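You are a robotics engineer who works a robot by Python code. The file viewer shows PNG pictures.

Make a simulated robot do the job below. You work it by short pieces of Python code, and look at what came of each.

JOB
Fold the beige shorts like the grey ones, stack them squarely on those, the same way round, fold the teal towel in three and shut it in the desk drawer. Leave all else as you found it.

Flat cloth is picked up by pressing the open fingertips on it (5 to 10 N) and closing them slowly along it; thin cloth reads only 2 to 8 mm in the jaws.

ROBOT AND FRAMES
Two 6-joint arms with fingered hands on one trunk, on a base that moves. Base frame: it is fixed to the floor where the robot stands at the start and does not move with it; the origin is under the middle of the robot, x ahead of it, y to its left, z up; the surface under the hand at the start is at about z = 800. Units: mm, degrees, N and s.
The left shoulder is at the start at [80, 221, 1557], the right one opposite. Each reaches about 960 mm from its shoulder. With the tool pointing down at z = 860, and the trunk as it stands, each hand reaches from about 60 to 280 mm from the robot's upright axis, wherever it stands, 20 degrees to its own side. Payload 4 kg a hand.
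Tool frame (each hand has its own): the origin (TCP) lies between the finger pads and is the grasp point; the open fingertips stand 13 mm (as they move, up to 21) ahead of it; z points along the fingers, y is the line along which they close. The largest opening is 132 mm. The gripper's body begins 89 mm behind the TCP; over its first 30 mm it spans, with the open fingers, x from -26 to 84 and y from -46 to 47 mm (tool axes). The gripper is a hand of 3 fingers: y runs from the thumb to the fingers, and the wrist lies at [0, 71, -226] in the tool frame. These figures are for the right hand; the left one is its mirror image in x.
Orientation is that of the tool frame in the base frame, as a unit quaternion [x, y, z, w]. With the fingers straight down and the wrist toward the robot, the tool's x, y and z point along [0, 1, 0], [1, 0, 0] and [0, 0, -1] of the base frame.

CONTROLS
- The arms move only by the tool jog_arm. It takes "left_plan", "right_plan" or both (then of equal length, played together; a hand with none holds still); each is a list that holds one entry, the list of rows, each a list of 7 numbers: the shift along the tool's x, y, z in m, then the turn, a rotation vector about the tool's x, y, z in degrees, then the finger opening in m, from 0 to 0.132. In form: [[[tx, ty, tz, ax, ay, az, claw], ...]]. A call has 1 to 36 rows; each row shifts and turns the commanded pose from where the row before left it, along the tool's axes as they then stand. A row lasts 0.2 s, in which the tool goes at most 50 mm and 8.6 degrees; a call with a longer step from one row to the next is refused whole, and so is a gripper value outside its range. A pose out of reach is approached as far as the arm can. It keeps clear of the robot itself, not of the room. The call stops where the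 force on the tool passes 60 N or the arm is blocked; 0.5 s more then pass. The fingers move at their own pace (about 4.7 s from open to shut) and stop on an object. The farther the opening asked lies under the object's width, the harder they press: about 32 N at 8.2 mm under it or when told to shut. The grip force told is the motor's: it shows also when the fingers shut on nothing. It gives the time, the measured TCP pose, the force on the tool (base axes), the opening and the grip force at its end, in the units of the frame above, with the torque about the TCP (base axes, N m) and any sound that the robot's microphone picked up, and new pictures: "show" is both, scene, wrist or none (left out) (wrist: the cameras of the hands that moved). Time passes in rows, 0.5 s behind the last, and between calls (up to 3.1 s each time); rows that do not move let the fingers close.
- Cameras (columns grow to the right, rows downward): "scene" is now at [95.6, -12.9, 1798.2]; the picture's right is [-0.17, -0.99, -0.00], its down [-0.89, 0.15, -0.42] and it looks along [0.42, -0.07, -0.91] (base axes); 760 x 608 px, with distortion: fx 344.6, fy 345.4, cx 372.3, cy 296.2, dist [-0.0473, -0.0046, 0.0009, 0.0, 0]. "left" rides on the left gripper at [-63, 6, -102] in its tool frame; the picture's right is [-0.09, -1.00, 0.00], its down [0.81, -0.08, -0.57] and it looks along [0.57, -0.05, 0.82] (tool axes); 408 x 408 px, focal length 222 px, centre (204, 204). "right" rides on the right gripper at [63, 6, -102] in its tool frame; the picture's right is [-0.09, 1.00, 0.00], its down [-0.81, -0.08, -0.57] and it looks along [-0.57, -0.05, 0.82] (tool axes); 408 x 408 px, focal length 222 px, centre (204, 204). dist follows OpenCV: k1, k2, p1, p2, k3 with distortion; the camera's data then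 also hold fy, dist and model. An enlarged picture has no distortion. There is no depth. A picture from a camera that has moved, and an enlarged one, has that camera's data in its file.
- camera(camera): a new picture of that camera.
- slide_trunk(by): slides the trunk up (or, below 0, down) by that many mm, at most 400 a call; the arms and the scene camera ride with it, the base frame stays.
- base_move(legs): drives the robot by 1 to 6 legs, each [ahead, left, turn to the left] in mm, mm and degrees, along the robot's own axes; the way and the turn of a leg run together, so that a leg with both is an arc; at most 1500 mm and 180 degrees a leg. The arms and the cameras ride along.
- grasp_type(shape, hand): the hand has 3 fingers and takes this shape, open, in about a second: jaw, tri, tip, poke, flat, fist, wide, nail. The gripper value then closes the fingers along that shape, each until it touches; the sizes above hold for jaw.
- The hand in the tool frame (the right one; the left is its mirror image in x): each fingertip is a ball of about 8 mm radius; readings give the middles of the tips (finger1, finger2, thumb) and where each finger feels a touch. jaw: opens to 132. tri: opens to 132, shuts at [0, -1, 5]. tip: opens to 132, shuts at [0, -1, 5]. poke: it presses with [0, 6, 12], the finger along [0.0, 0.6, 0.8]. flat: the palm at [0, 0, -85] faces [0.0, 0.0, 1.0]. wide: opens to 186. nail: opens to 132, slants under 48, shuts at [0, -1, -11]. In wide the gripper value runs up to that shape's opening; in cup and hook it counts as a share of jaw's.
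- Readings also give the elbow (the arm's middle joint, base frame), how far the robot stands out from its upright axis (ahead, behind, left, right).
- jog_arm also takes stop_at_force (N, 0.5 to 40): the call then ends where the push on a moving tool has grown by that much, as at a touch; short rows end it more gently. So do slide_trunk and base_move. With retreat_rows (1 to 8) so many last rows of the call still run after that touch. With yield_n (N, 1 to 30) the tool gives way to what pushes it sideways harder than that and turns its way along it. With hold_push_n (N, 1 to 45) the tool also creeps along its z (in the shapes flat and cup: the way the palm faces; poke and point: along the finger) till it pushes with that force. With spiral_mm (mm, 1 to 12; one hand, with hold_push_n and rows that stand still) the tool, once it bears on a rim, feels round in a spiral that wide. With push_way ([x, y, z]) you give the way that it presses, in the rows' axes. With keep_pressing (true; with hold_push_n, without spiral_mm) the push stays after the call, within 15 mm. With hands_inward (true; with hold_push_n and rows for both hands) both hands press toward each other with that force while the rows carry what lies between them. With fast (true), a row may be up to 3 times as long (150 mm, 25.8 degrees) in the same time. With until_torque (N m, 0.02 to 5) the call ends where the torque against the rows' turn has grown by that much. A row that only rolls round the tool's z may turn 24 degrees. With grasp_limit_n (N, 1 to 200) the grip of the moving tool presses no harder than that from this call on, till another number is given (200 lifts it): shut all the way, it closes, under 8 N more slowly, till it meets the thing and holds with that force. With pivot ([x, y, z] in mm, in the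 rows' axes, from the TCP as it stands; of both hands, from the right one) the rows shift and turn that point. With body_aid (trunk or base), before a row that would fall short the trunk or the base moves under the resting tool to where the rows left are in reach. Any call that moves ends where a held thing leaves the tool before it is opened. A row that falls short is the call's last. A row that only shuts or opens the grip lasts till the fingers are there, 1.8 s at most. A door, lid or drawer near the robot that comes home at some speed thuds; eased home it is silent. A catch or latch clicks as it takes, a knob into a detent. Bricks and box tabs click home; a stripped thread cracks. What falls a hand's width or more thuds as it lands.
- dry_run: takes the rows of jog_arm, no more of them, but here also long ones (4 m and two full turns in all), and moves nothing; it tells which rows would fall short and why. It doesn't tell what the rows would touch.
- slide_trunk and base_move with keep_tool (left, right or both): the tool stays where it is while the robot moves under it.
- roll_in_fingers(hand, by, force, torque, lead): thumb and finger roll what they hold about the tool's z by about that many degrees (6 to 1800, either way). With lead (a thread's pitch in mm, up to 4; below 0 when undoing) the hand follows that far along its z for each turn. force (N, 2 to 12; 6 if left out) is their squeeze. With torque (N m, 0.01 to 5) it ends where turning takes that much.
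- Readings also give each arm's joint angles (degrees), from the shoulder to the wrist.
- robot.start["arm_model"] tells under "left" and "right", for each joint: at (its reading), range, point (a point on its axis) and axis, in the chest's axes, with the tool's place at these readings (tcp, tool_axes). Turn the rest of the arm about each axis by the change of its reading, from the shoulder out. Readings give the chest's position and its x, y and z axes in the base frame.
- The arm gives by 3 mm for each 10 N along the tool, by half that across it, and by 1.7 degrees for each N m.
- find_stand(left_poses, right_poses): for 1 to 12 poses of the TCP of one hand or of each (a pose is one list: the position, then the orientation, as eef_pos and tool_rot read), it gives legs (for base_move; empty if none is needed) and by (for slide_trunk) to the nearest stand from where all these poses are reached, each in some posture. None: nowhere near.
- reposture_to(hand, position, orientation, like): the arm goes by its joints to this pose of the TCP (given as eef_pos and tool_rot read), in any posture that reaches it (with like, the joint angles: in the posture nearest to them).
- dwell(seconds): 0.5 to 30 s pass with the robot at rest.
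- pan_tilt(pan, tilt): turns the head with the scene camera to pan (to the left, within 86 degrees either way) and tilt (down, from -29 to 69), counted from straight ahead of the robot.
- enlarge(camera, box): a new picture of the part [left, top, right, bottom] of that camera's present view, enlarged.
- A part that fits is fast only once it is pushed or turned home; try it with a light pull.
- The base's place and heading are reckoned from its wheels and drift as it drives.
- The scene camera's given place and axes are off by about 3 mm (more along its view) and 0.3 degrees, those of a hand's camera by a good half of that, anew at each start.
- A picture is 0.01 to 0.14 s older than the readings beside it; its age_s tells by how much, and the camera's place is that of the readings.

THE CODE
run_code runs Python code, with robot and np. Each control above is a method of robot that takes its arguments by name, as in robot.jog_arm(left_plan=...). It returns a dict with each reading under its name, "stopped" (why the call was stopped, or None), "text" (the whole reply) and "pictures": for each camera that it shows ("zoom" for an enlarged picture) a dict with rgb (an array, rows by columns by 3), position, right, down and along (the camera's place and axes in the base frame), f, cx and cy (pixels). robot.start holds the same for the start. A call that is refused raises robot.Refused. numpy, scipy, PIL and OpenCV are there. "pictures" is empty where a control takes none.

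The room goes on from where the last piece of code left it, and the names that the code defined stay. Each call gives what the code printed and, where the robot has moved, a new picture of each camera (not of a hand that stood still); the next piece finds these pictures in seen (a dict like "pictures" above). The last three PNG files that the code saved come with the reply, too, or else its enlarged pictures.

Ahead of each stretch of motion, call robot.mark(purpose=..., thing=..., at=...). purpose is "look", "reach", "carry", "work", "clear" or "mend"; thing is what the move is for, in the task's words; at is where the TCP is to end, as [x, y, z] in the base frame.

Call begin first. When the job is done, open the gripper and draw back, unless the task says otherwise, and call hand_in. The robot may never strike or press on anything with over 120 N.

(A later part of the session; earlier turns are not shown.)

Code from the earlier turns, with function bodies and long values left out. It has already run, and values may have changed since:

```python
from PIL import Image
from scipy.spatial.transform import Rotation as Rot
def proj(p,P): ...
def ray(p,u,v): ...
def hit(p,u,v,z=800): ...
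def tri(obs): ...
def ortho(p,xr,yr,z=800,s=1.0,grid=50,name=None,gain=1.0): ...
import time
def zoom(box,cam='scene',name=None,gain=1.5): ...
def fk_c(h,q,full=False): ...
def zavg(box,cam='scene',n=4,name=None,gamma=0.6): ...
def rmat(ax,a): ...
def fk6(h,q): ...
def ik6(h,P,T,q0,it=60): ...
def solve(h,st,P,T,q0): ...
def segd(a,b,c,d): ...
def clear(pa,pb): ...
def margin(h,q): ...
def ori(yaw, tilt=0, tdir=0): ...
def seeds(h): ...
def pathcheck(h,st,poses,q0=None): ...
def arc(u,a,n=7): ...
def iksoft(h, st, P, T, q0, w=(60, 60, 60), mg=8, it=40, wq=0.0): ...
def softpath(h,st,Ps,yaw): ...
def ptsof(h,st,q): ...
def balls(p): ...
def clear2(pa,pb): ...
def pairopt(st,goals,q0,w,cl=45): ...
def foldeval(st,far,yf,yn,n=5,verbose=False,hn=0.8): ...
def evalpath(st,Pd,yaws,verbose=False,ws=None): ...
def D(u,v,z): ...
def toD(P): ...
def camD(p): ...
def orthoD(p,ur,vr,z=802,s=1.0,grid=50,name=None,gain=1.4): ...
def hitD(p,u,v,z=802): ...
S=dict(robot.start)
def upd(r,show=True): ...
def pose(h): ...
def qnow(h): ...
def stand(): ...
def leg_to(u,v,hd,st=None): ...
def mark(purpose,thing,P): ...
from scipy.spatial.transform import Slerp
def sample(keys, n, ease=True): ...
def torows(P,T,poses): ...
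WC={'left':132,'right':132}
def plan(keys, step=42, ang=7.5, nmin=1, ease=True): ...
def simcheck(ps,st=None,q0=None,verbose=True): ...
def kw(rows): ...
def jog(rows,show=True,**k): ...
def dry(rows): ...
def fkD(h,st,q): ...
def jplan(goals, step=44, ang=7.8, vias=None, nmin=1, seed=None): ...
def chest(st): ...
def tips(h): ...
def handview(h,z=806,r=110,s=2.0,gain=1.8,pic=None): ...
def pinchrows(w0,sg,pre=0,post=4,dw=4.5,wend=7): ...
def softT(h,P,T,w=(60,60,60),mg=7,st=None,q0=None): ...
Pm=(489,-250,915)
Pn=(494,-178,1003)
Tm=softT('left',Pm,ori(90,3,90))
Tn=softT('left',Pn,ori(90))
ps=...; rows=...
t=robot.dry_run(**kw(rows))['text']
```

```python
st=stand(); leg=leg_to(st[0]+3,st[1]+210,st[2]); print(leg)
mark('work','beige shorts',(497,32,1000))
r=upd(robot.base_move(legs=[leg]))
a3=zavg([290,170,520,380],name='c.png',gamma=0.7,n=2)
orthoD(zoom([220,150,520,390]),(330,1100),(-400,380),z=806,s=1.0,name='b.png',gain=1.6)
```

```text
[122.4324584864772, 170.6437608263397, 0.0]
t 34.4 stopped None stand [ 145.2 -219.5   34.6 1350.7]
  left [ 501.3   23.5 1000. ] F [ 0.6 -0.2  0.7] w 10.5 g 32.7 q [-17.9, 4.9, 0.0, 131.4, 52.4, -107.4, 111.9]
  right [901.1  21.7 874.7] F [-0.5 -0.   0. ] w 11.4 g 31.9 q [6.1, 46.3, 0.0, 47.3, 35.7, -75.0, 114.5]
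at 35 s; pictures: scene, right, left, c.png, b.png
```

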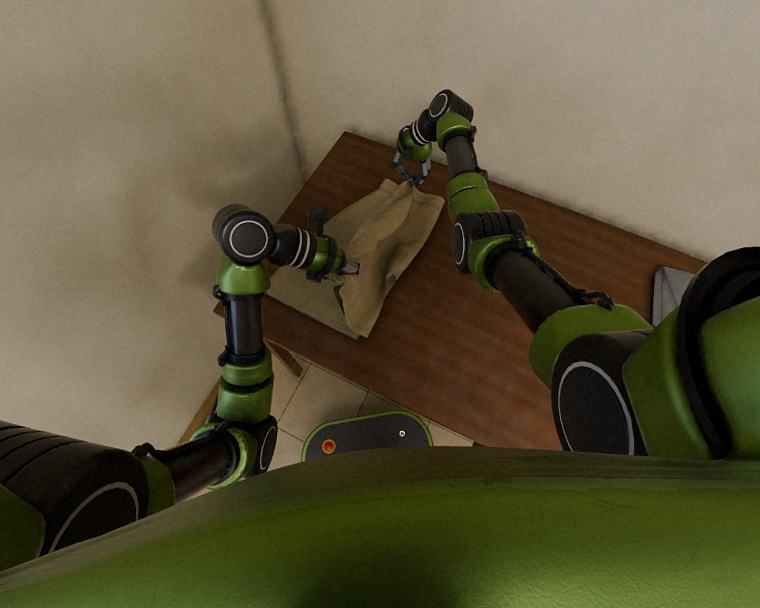

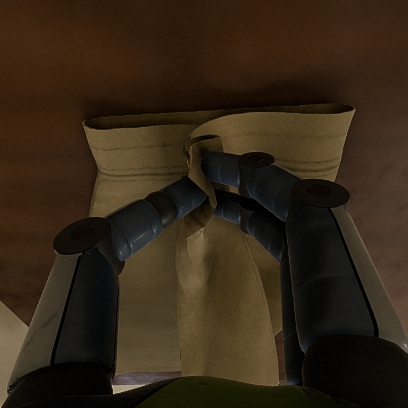

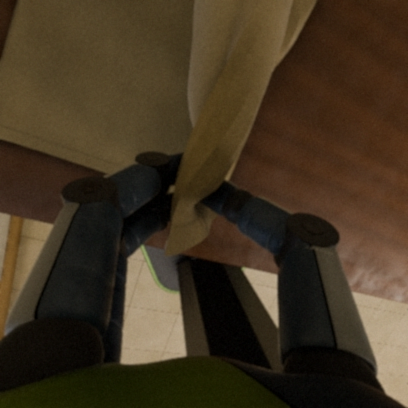

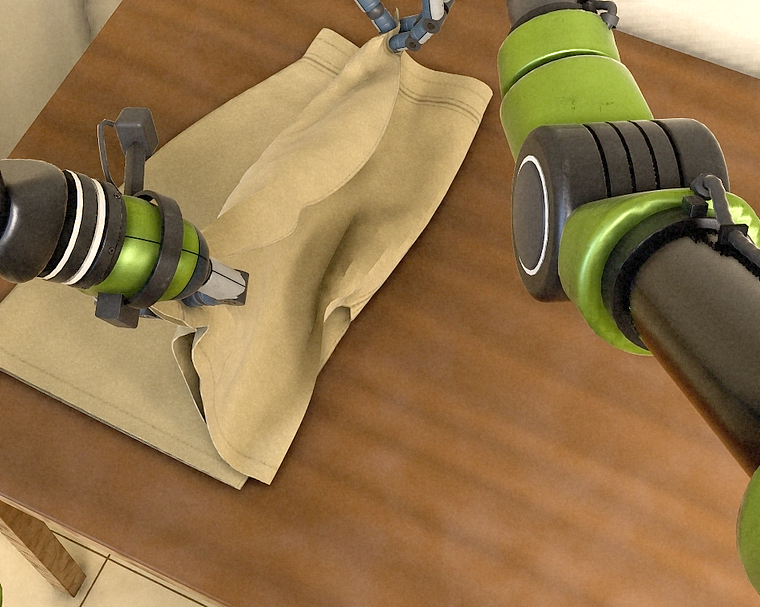

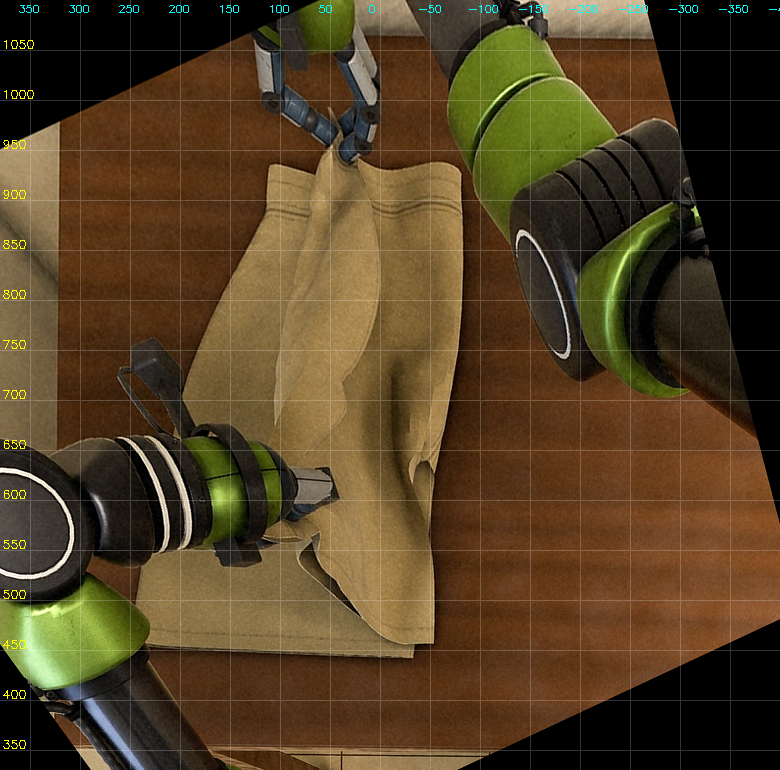

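```python
Pm=(495,108,935);Pn=(489,162,830)
Tm=softT('left',Pm,ori(90)); Tn=softT('left',Pn,ori(90),w=(80,80,80))
Tr=softT('right',(902,44,828),ori(-90))
rows,ps=plan({'left':[(Pm,Tm,0),(Pn,Tn,0)],'right':[((902,36,855),ori(-90),0),((902,44,828),Tr,0)]},step=26,ang=5)
simcheck(ps); t=robot.dry_run(**kw(rows))['text']; print(t)
if 'every row is in reach' in t:
    mark('work','beige shorts',Pn); r=jog(rows)
    a3=zavg([240,160,470,370],name='c.png',gamma=0.7,n=2)
    orthoD(zoom([220,150,520,390]),(330,1100),(-400,380),z=810,s=1.0,name='b.png',gain=1.6)
```

```text
left soft [  -9.    2.  124.   46. -108.   95.] 0.5 [ -3. -20. -16.]
left soft [  -5.    4.  105.   39. -108.   79.] 0.6 [ -6. -11. -10.]
right soft [  4.  54.  24.  39. -61. 107.] 0.0 [0. 0. 0.]
n 11 err [0, 0, 0, 0, 0, 0, 0, 0, 0, 0, 0] 
 minmargin 5 clear 182 max u 977 {'left': array([  -5.,    4.,  106.,   39., -108.,   79.]), 'right': array([  4.,  54.,  24.,  39., -61., 107.])}
every row is in reach
left fingertips at the last pose, as now bent (base frame): [[475.0, 231.0, 831.0], [452.0, 225.0, 826.0], [467.0, 217.0, 831.0]]
right fingertips at the last pose, as now bent (base frame): [[903.0, 147.0, 825.0], [879.0, 144.0, 825.0], [889.0, 161.0, 829.0]]
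t 37.9 stopped None stand [ 145.3 -219.5   34.6 1350.7]
  left [488.4 162.6 829.9] F [ 1.4 -0.5  1.4] w 10.5 g 32.0 q [-5.4, 3.9, 0.0, 105.6, 38.5, -107.5, 79.2]
  right [902.2  44.6 827.7] F [-1.2 -0.7  1.2] w 11.4 g 32.0 q [4.5, 53.8, 0.0, 24.8, 38.9, -62.1, 106.2]
at 38 s; pictures: scene, right, left, c.png, b.png
```

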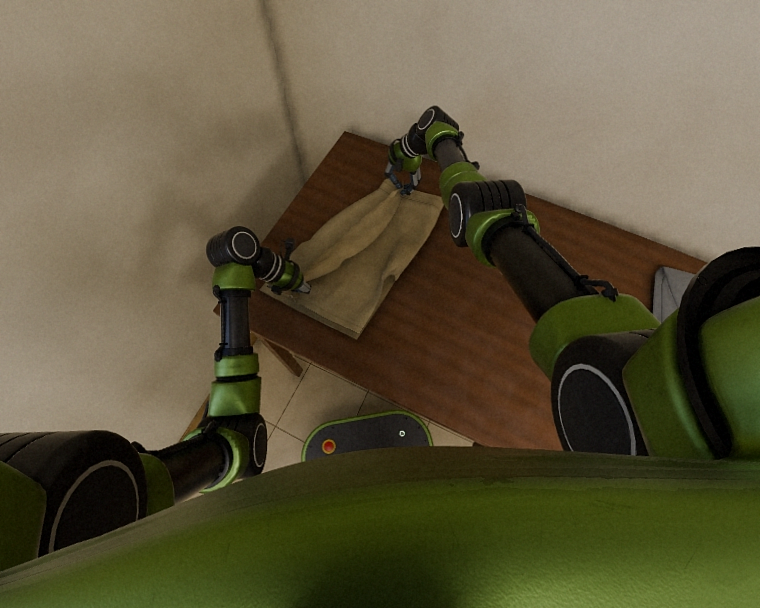

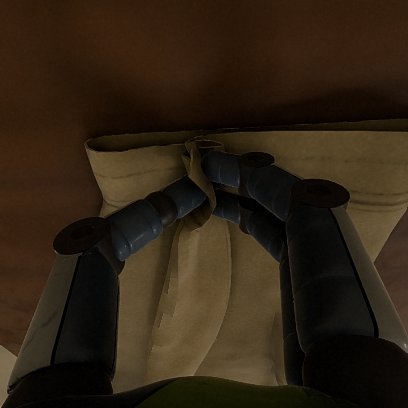

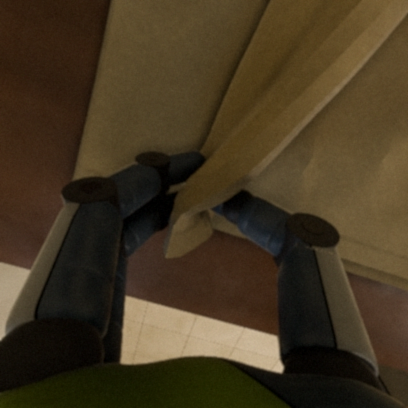

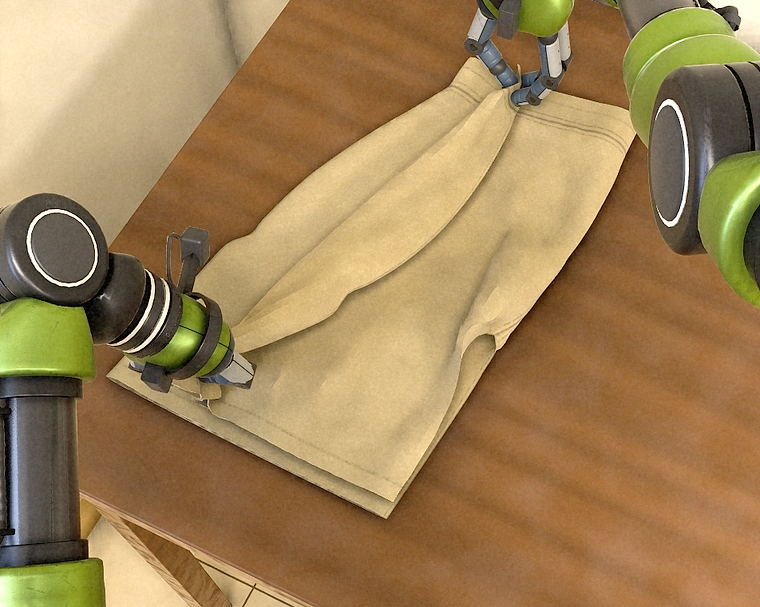

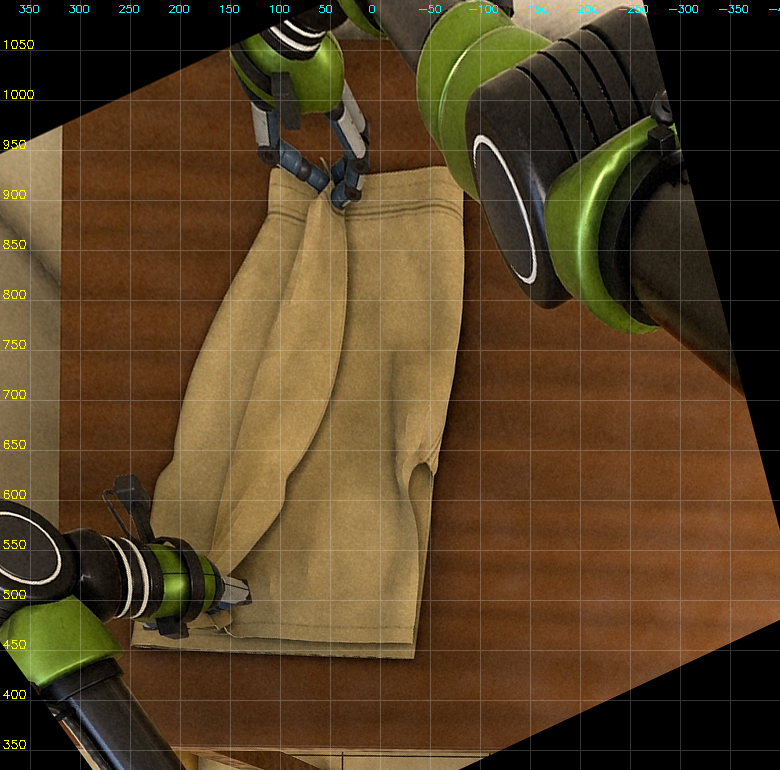

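```python
print(pose('left')[0],pose('right')[0],WC)
ps={}
for h,sg,Tend in (('left',-1,ori(88,22,90)),('right',1,ori(-90,26,90))):
    P,T=pose(h); off=lambda w: np.array([0,sg*(w/2+4),3.])
    w0=10; tip0=P+T@off(w0); L=[]; n=16
    sl=Slerp([0,1],Rot.from_matrix([T,Tend]))
    for i in range(1,n+1):
        w=min(10+5.5*i,85); f=np.clip((i-3)/(n-3),0,1); f=0.5*f+0.5*(0.5-0.5*np.cos(np.pi*f))
        Ti=sl(f).as_matrix(); wl=min(10+5.5*max(0,i-0.5),85)
        tip=tip0+np.array([0,62*f,22*f*f]); L.append((tip-Ti@off(wl),Ti,w))
    ps[h]=L; print(h,np.round(L[-1][0]))
rows={h:torows(*pose(h),ps[h]) for h in ps}
simcheck(ps); t=robot.dry_run(**kw(rows))['text']; print(t)
if 'every row is in reach' in t:
    mark('work','beige shorts',ps['left'][-1][0]); r=jog(rows)
    a3=zavg([240,160,470,370],name='c.png',gamma=0.7,n=2)
    orthoD(zoom([220,150,520,390]),(330,1100),(-400,380),z=812,s=1.0,name='b.png',gain=1.6)
```

```text
[488.38861733 162.60568398 829.9       ] [902.2281912   44.64684754 827.7       ] {'left': 0.0, 'right': 0.0}
left [492. 258. 868.]
right [902. 138. 870.]
n 16 err [0, 0, 0, 1, 1, 2, 2, 2, 5, 13, 21, 29, 36, 42, 46, 50] 
 minmargin 0 clear 276 max u 977 {'left': array([  -4.,   16.,   98.,   18., -115.,   67.]), 'right': array([  4.,  59.,  12.,  73., -55.,  83.])}
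left hand would fall short: row 10, 11, 12, 13, 14, 15 (row 10: joint 5 at its end (1 is at the shoulder); short by 5.0 mm and 1.0 degrees; the last pose is in reach with the trunk moved by 50.0 mm; with body_aid the robot looks for a place from which the rows are in reach)
right hand would fall short: row 9 (row 9: the arm is stretched; short by 11.0 mm and 3.0 degrees; the last pose is in reach with the trunk moved by -50.0 mm; with body_aid the robot looks for a place from which the rows are in reach)
left fingertips at the last pose, as now bent (base frame): [[468.0, 324.0, 869.0], [445.0, 322.0, 870.0], [458.0, 312.0, 868.0]]
right fingertips at the last pose, as now bent (base frame): [[892.0, 242.0, 863.0], [868.0, 239.0, 863.0], [878.0, 252.0, 874.0]]
at 40 s; pictures: scene
```

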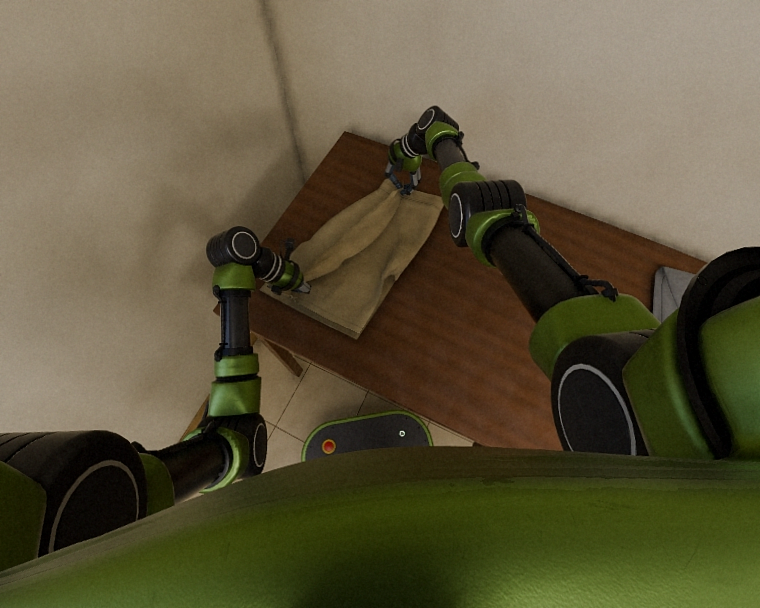

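```python
ps={}
for h,sg,Tend in (('left',-1,softT('left',(490,255,866),ori(90,22,90),w=(200,40,60),mg=6)),('right',1,ori(-90,30,72))):
    P,T=pose(h); off=lambda w: np.array([0,sg*(w/2+4),3.])
    w0=10; tip0=P+T@off(w0); L=[]; n=16
    sl=Slerp([0,1],Rot.from_matrix([T,Tend]))
    for i in range(1,n+1):
        w=min(10+5.5*i,85); f=np.clip((i-3)/(n-3),0,1); f=0.5*f+0.5*(0.5-0.5*np.cos(np.pi*f))
        fr=f if h=='left' else 0.6*f+0.4*i/n
        Ti=sl(fr).as_matrix(); wl=min(10+5.5*max(0,i-0.5),85)
        tip=tip0+np.array([0,62*f,22*f*f]); L.append((tip-Ti@off(wl),Ti,w))
    ps[h]=L; print(h,np.round(L[-1][0]))
rows={h:torows(*pose(h),ps[h]) for h in ps}
simcheck(ps); t=robot.dry_run(**kw(rows))['text']; print(t)
if 'every row is in reach' in t:
    mark('work','beige shorts',ps['left'][-1][0]); r=jog(rows)
    a3=zavg([240,160,470,370],name='c.png',gamma=0.7,n=2)
    orthoD(zoom([220,150,520,390]),(330,1100),(-400,380),z=812,s=1.0,name='b.png',gain=1.6)
```

```text
left soft [  -0.    6.  109.   25. -109.   65.] 0.2 [ -1. -15.  -8.]
left [483. 258. 868.]
right [900. 137. 871.]
n 16 err [0, 0, 0, 0, 0, 0, 0, 0, 0, 0, 0, 0, 0, 0, 0, 0] 
 minmargin 5 clear 308 max u 977 {'left': array([   1.,    6.,  110.,   26., -110.,   64.]), 'right': array([  3.,  43.,  42.,  67., -53.,  90.])}
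every row is in reach
left fingertips at the last pose, as now bent (base frame): [[458.0, 323.0, 872.0], [435.0, 320.0, 865.0], [449.0, 311.0, 867.0]]
right fingertips at the last pose, as now bent (base frame): [[891.0, 241.0, 867.0], [867.0, 239.0, 863.0], [876.0, 251.0, 876.0]]
t 44.2 stopped None stand [ 145.3 -219.5   34.6 1350.7]
  left [482.9 257.4 867.5] F [ 0.  -0.5  1.2] w 86.5 g 0.1 q [-0.4, 5.5, 0.0, 110.1, 25.1, -108.9, 65.0]
  right [901.  136.5 872.1] F [ 1.1 -0.8 -2.3] w 84.1 g 0.0 q [3.5, 42.9, 0.0, 42.4, 67.6, -53.9, 90.0]
at 44 s; pictures: scene, right, left, c.png, b.png
```

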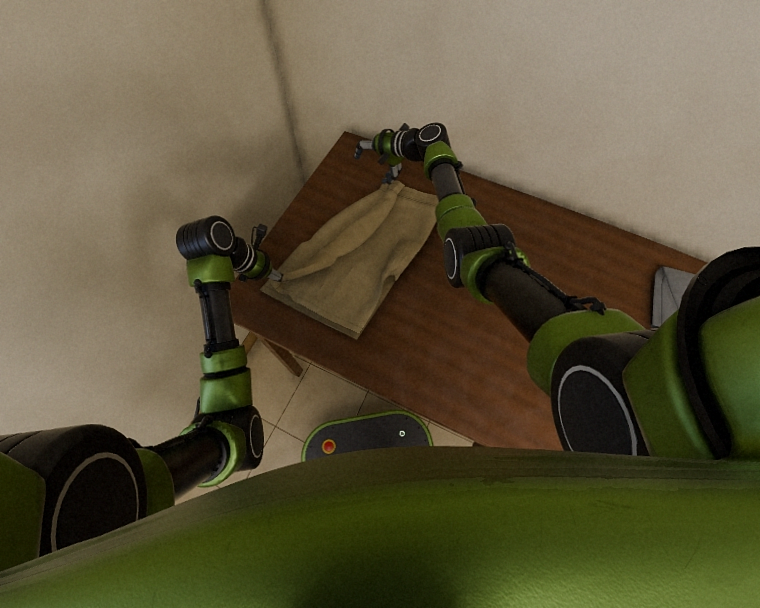

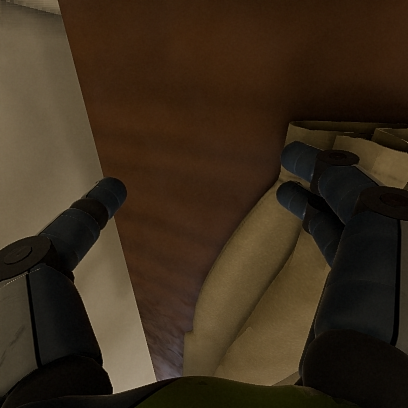

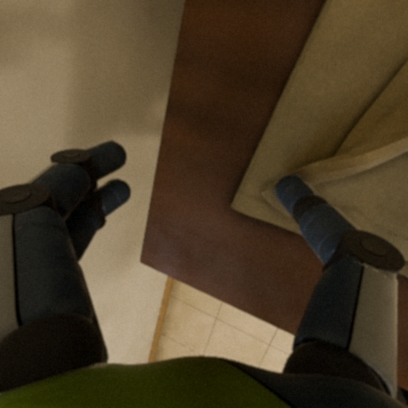

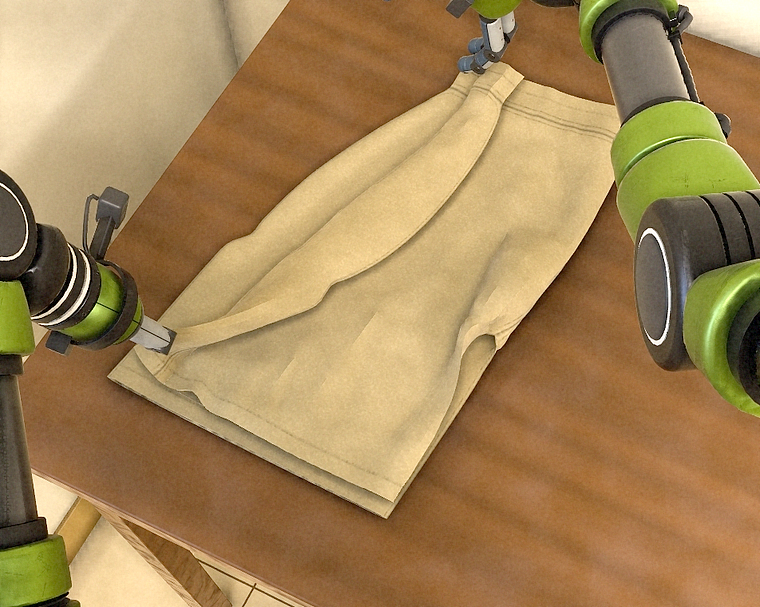

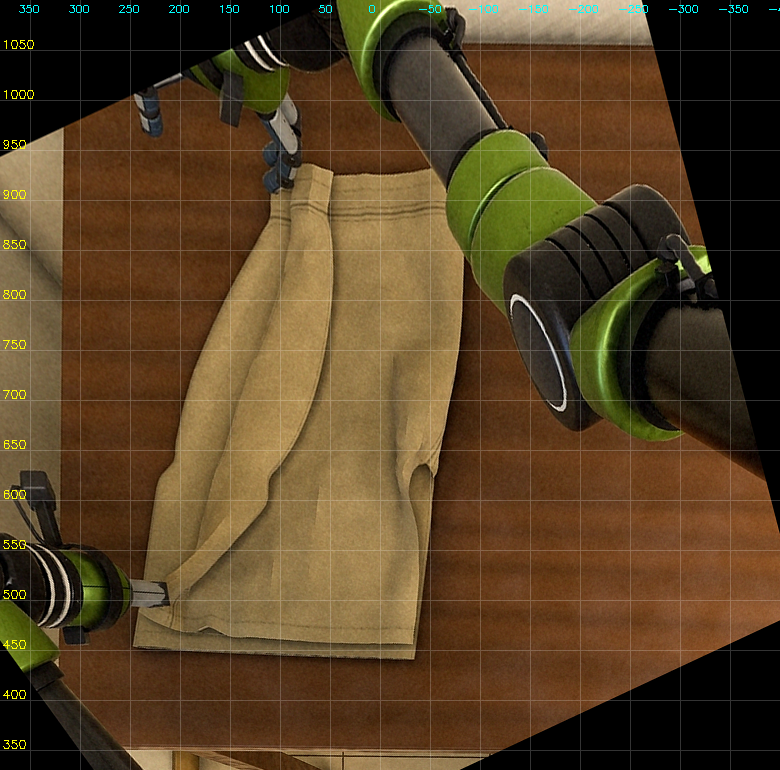

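```python
def tcp_for(h,tip,T,w,side):
    # side +1: the two fingers, -1: the thumb
    return np.array(tip,float)-T@np.array([0,side*(w/2+8.5),4.5])
W=96
def softtip(h,tip,T,side,w=(200,60,40),q0=None):
    for k in range(3):
        o=iksoft(h,stand(),tcp_for(h,tip,T if k==0 else Tn,W,side),T,qnow(h) if q0 is None else q0,w,mg=7); Tn=o[4]
    print(h,np.round(o[0]),round(o[1],1),np.round(o[2])); return Tn
Tl0=softtip('left',(655,66,819),ori(90,30,90),-1); Tl1=softtip('left',(655,228,826),ori(90,30,90),-1)
Tr0=softtip('right',(845,24,819),ori(-90,32,90),1,w=(200,200,60)); Tr1=softtip('right',(850,155,826),ori(-90,34,90),1,w=(200,200,60))
kl=lambda tip,T:(tcp_for('left',tip,T,W,-1),T,W); kr=lambda tip,T:(tcp_for('right',tip,T,W,1),T,W)
rowsA,psA=plan({'left':[kl((560,150,872),pose('left')[1]),kl((645,70,862),Tl0),kl((655,64,819),Tl0)],'right':[kr((880,70,872),pose('right')[1]),kr((848,24,858),Tr0),kr((845,22,819),Tr0)]},step=35,ang=6)
q=simcheck(psA); dry(rowsA)
```

```text
left [ -29.   31.   71.   10. -103.   86.] 0.0 [-0. -0. -0.]
left [ -13.   39.   59.   10. -101.   70.] 0.0 [-0. -0. -0.]
right [  8.  30.  60.  70. -65.  99.] 0.0 [-0.  0.  0.]
right [ -2.  51.  22.  83. -51.  81.] 0.0 [-0.  0.  0.]
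n 18 err [0, 0, 0, 0, 0, 0, 0, 0, 0, 0, 0, 0, 0, 0, 0, 0, 0, 0] 
 minmargin 5 clear 54 max u 956 {'left': array([ -29.,   31.,   71.,   10., -103.,   87.]), 'right': array([  8.,  30.,  60.,  70., -65.,  99.])}
every row is in reach
left fingertips at the last pose, as now bent (base frame): [[643.0, 237.0, 873.0], [619.0, 235.0, 872.0], [642.0, 148.0, 822.0]]
right fingertips at the last pose, as now bent (base frame): [[847.0, 133.0, 822.0], [823.0, 131.0, 822.0], [825.0, 217.0, 877.0]]
at 44 s; pictures: scene
```

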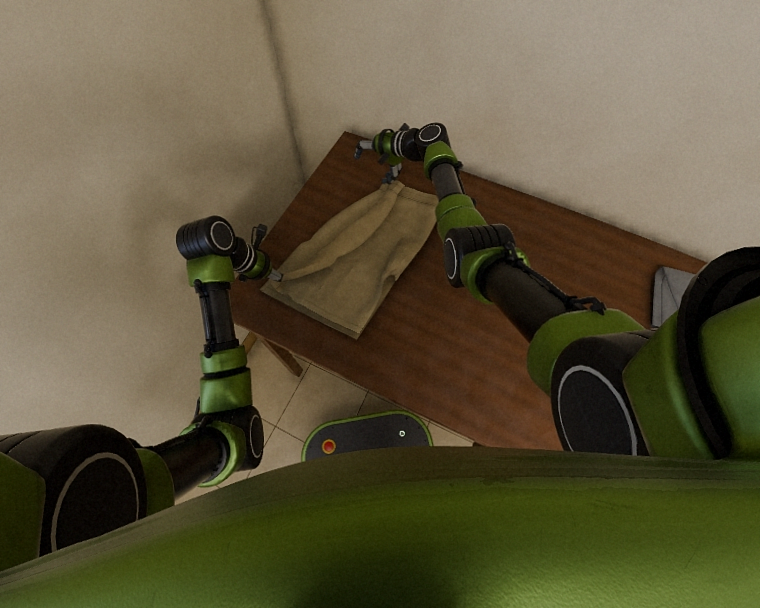

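```python
mark('mend','beige shorts',psA['right'][-1][0]); r=jog(rowsA)
print(tips('left'),tips('right'))
a3=zavg([250,160,460,340],name='c.png',gamma=0.7,n=2)
```

```text
t 49.0 stopped None stand [ 145.3 -219.5   34.6 1350.7]
  left [655.4 110.8 852. ] F [ 0.8 -1.1  0.9] w 94.6 g 0.0 q [-29.5, 31.3, 0.0, 70.8, 10.3, -102.5, 86.8]
  right [844.8  68.3 852.5] F [ 0.5 -1.3 -1.4] w 95.5 g 0.0 q [9.0, 29.9, 0.0, 60.5, 70.0, -65.7, 98.8]
[[667.11334993 161.67475248 874.80882072]
 [643.20842257 161.71016403 876.43768346]
 [654.99961369  63.83392499 820.32093334]] [[856.66663231  23.75722561 818.00249148]
 [832.9690016   24.3762163  819.19796187]
 [845.23756653 119.1991223  879.31774906]]
at 49 s; pictures: scene, right, left, c.png
```

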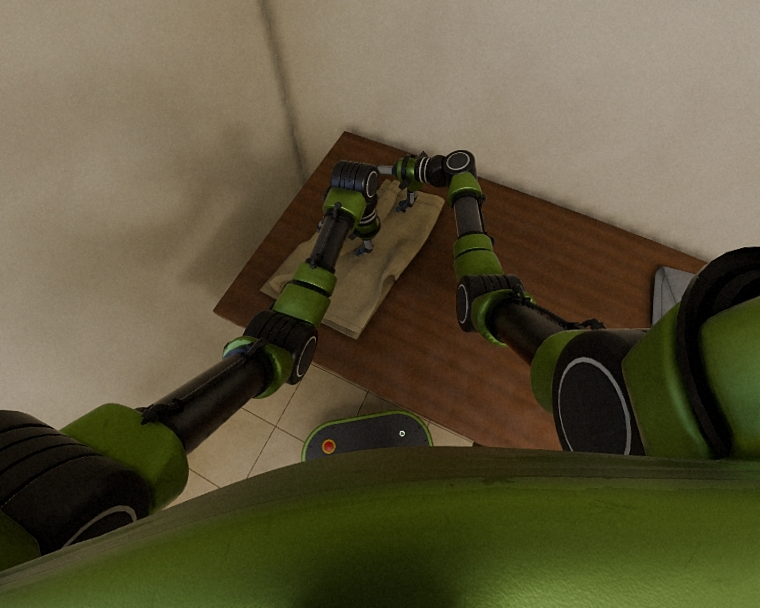

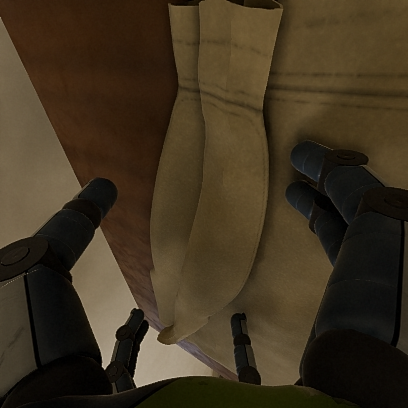

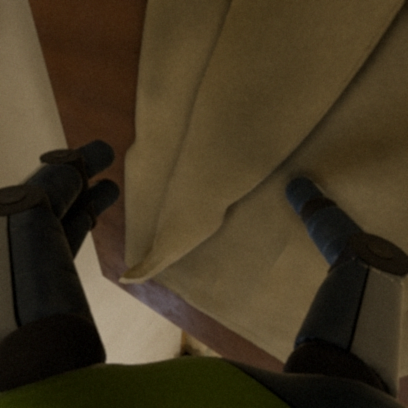

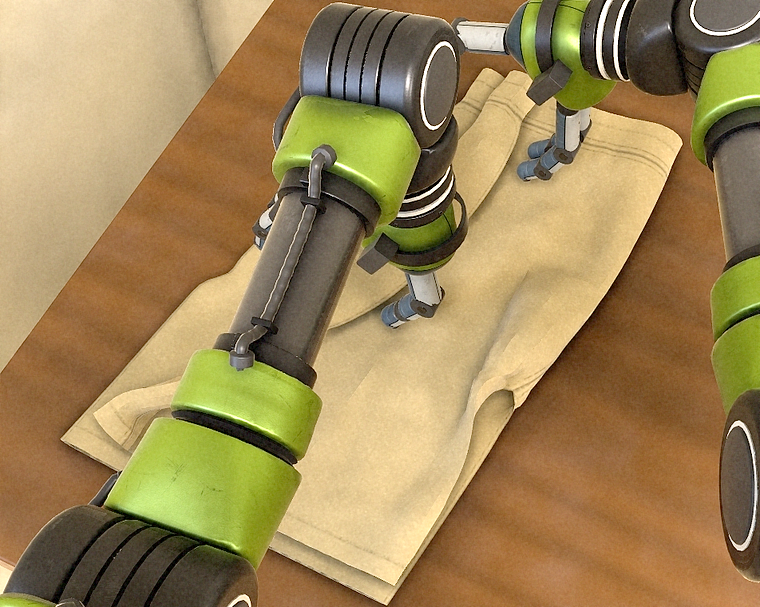

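```python
Trm=ori(-90,35,85); Tr1=ori(-90,39,82)
rows,ps=plan({'left':[kl((655,120,819),Tl0),kl((655,176,822),Tl0),kl((655,232,830),Tl1)],'right':[kr((850,68,819),Tr0),kr((856,114,822),Trm),kr((860,160,830),Tr1)]},step=14,ang=4,ease=False)
q=simcheck(ps); t=robot.dry_run(**kw(rows))['text']; print(t)
if 'every row is in reach' in t:
    mark('mend','beige shorts',ps['right'][-1][0]); r=jog(rows)
    a3=zavg([240,160,470,370],name='c.png',gamma=0.7,n=2)
```

```text
n 13 err [0, 0, 0, 0, 0, 0, 0, 0, 0, 0, 0, 0, 0] 
 minmargin 12 clear 56 max u 925 {'left': array([ -13.,   39.,   60.,   10., -102.,   70.]), 'right': array([ -2.,  46.,  31.,  86., -50.,  77.])}
every row is in reach
left fingertips at the last pose, as now bent (base frame): [[621.0, 409.0, 886.0], [597.0, 406.0, 886.0], [621.0, 310.0, 830.0]]
right fingertips at the last pose, as now bent (base frame): [[846.0, 268.0, 831.0], [822.0, 265.0, 830.0], [820.0, 351.0, 902.0]]
t 52.8 stopped None stand [ 145.3 -219.5   34.6 1350.7]
  left [654.7 278.7 862.3] F [ 0.4 -2.   1.1] w 95.4 g 0.0 q [-13.6, 38.7, 0.0, 60.0, 9.6, -101.8, 70.9]
  right [858.3 201.9 869.5] F [ 0.8 -1.9 -1.9] w 95.8 g 0.1 q [-1.0, 44.8, 0.0, 33.2, 85.6, -50.4, 78.1]
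at 53 s; pictures: scene, right, left, c.png
```

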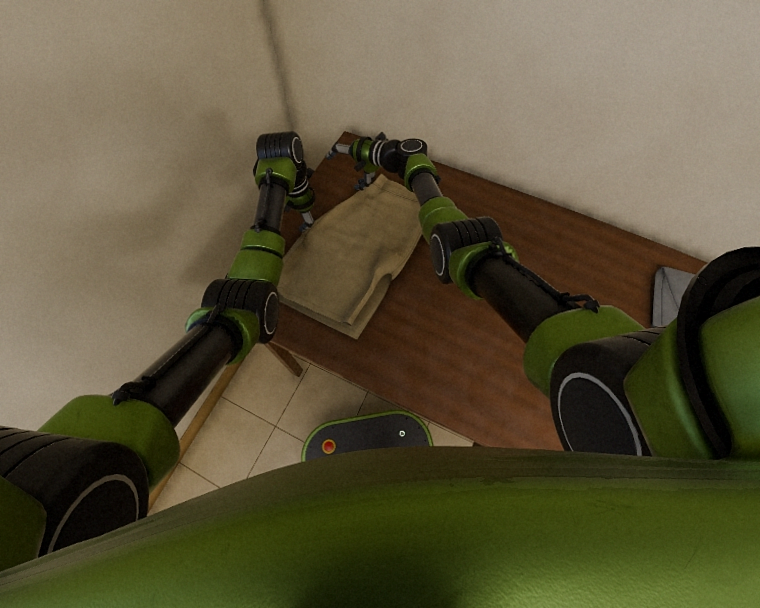

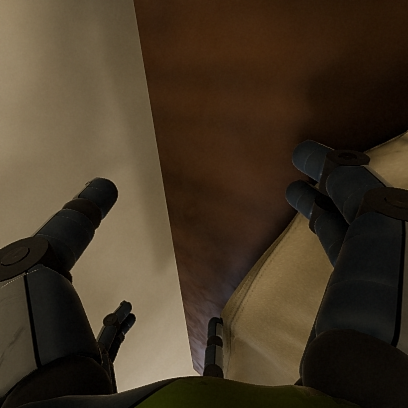

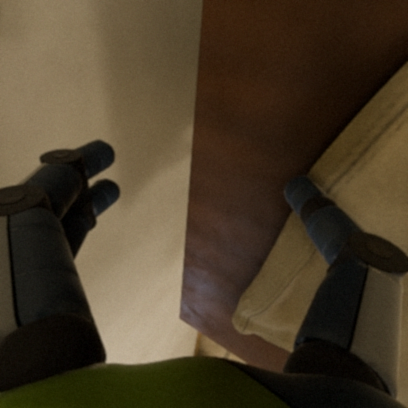

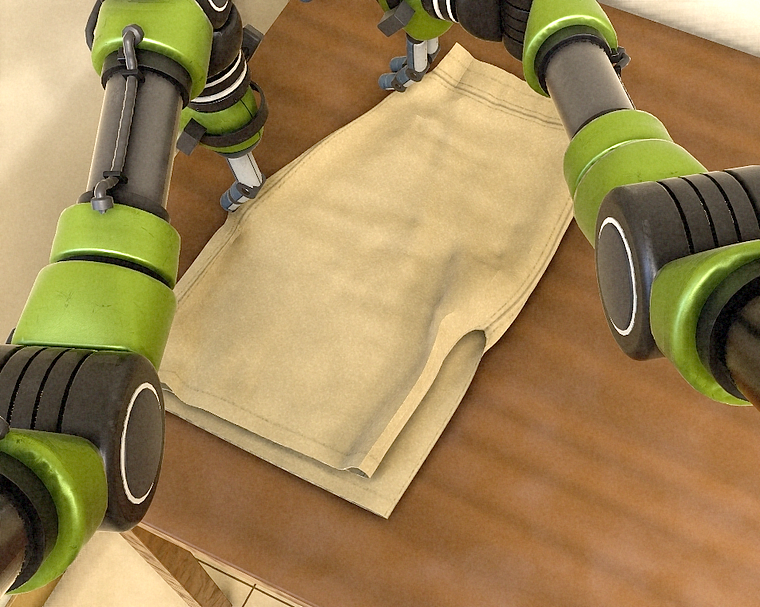

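```python
P3=dict(seen)
zb3=zoom([240,150,470,370])
orthoD(zb3,(380,1020),(-200,360),z=812,s=1.5,name='b.png',gain=1.6)
Image.fromarray(np.hstack([orthoD(P3[h],(400,1000),(0,340),z=812,s=1.4,gain=2.0) for h in ('left','right')])).save('a.png')
```

```text
at 53 s; pictures: b.png, a.png
```

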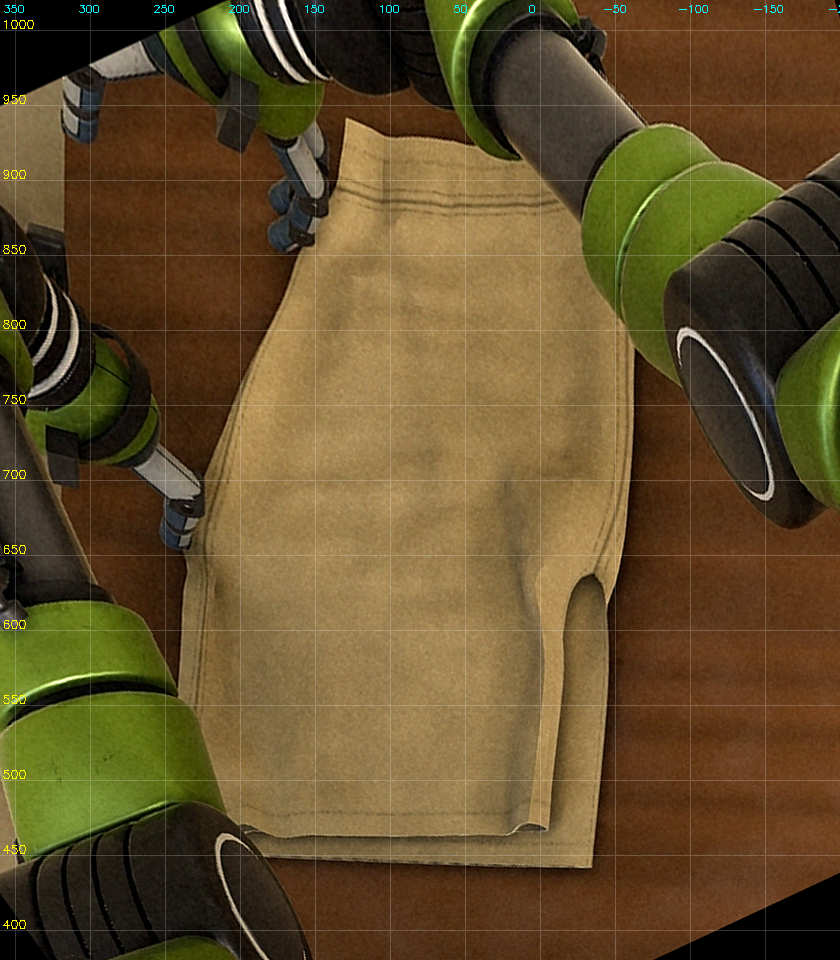

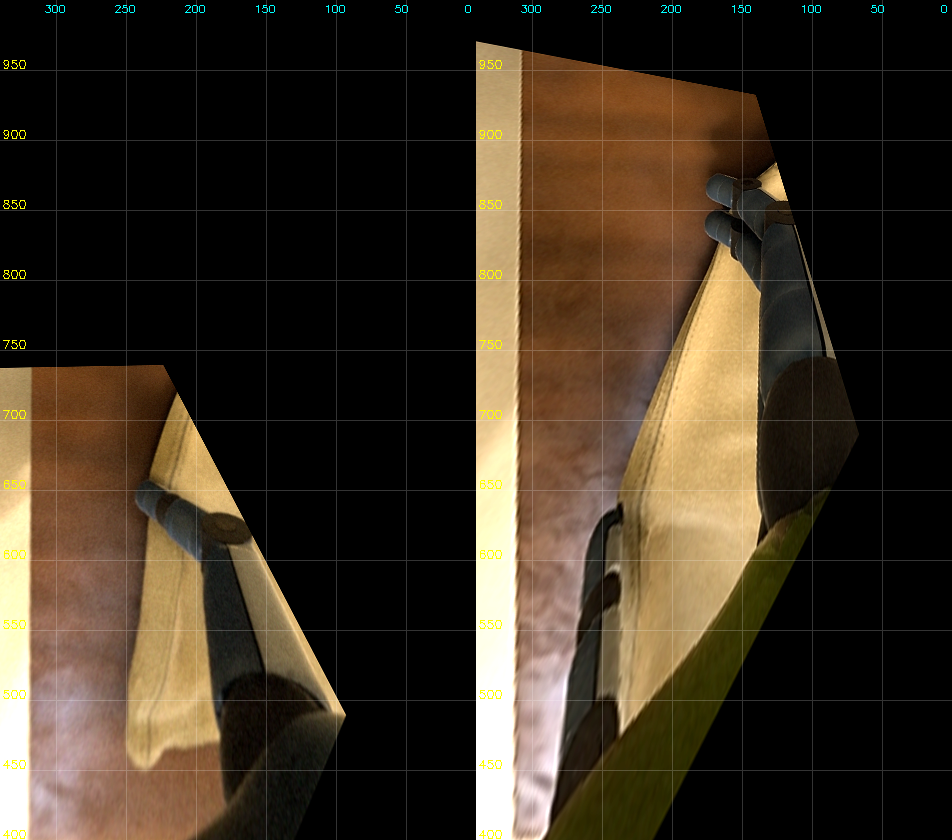

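```python
def seeds(h):
    return [[0,30,70,a,b,c_] for a in (-40,0,40) for b in (-60,) for c_ in (-150,-80,0,80,150)]
def hardpath(h,st,poses):
    best=(-1e9,None)
    for q in seeds(h):
        out=[];sc=1e9
        for i,(P,T) in enumerate(poses):
            qn,e,pts=solve(h,st,P,T,q)
            if e>2 or (i>0 and abs(qn-q).max()>75): sc=-100+i; break
            q=qn; out.append((q,pts)); sc=min(sc,margin(h,q),q[2]-12)
        if sc>best[0]: best=(sc,out)
    return best
def f2(v,yaw): return [((895,v,818),ori(yaw)),((870,v,818),ori(yaw)),((770,v,950),ori(yaw,0,180)),((655,v,1005),ori(yaw,5,180)),((540,v,950),ori(yaw,15,180)),((445,v,842),ori(yaw,22,180)),((350,v,862),ori(yaw,32,180))]
t0=time.time();res=[]
for st in [(u,v,hd,zc) for u in (60,110,160) for v,hd in ((30,0),(-60,0),(-60,15),(-140,20),(-220,35),(100,0)) for zc in (1300,1360)]:
    A={y:hardpath('left',st,f2(98,y)) for y in (155,170,185,200)}
    if max(a[0] for a in A.values())<0: continue
    B={y:hardpath('right',st,f2(-35,y)) for y in (160,175,190,205)}
    for yl,a in A.items():
        for yr,b_ in B.items():
            if min(a[0],b_[0])>0: res.append((st,yl,yr,round(a[0]),round(b_[0]),round(min(clear2(x[1],y[1])[0] for x,y in zip(a[1],b_[1]))),np.round(a[1][0][0]).tolist(),np.round(b_[1][0][0]).tolist()))
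for r_ in sorted(res,key=lambda r:-min(r[3],r[4],r[5]/4))[:20]: print(r_)
print(time.time()-t0,len(res))
```

```text
((160, 100, 0, 1360), 170, 175, 4, 5, 25, [-19.0, 43.0, 43.0, -8.0, -46.0, -167.0], [-9.0, 36.0, 55.0, -12.0, -52.0, -162.0])
((160, -60, 15, 1360), 185, 190, 3, 6, 25, [-22.0, 55.0, 19.0, -13.0, -35.0, -160.0], [-7.0, 31.0, 63.0, -9.0, -55.0, -166.0])
((160, 30, 0, 1360), 185, 175, 4, 4, 11, [-15.0, 39.0, 50.0, -16.0, -52.0, -155.0], [-16.0, 39.0, 49.0, -17.0, -51.0, -153.0])
((160, 100, 0, 1360), 185, 175, 3, 5, 11, [-21.0, 44.0, 40.0, -22.0, -49.0, -145.0], [-9.0, 36.0, 55.0, -12.0, -52.0, -162.0])
((160, -60, 0, 1360), 200, 190, 3, 7, 10, [-8.0, 36.0, 55.0, -21.0, -56.0, -146.0], [-22.0, 47.0, 35.0, -11.0, -43.0, -162.0])
((160, -60, 0, 1360), 185, 175, 2, 2, 11, [-6.0, 35.0, 57.0, -9.0, -53.0, -166.0], [-24.0, 49.0, 30.0, -25.0, -46.0, -139.0])
((160, -60, 0, 1360), 185, 190, 2, 7, 25, [-6.0, 35.0, 57.0, -9.0, -53.0, -166.0], [-22.0, 47.0, 35.0, -11.0, -43.0, -162.0])
((160, 100, 0, 1360), 170, 160, 4, 2, 10, [-19.0, 43.0, 43.0, -8.0, -46.0, -167.0], [-11.0, 37.0, 52.0, -23.0, -56.0, -142.0])
((160, -60, 15, 1360), 185, 175, 3, 0, 11, [-22.0, 55.0, 19.0, -13.0, -35.0, -160.0], [-8.0, 32.0, 61.0, -21.0, -59.0, -146.0])
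((160, -60, 0, 1360), 200, 175, 3, 2, -7, [-8.0, 36.0, 55.0, -21.0, -56.0, -146.0], [-24.0, 49.0, 30.0, -25.0, -46.0, -139.0])
((160, 100, 0, 1360), 185, 160, 3, 2, -7, [-21.0, 44.0, 40.0, -22.0, -49.0, -145.0], [-11.0, 37.0, 52.0, -23.0, -56.0, -142.0])
30.41230273246765 11
at 53 s; pictures: none, as the robot has not moved
```

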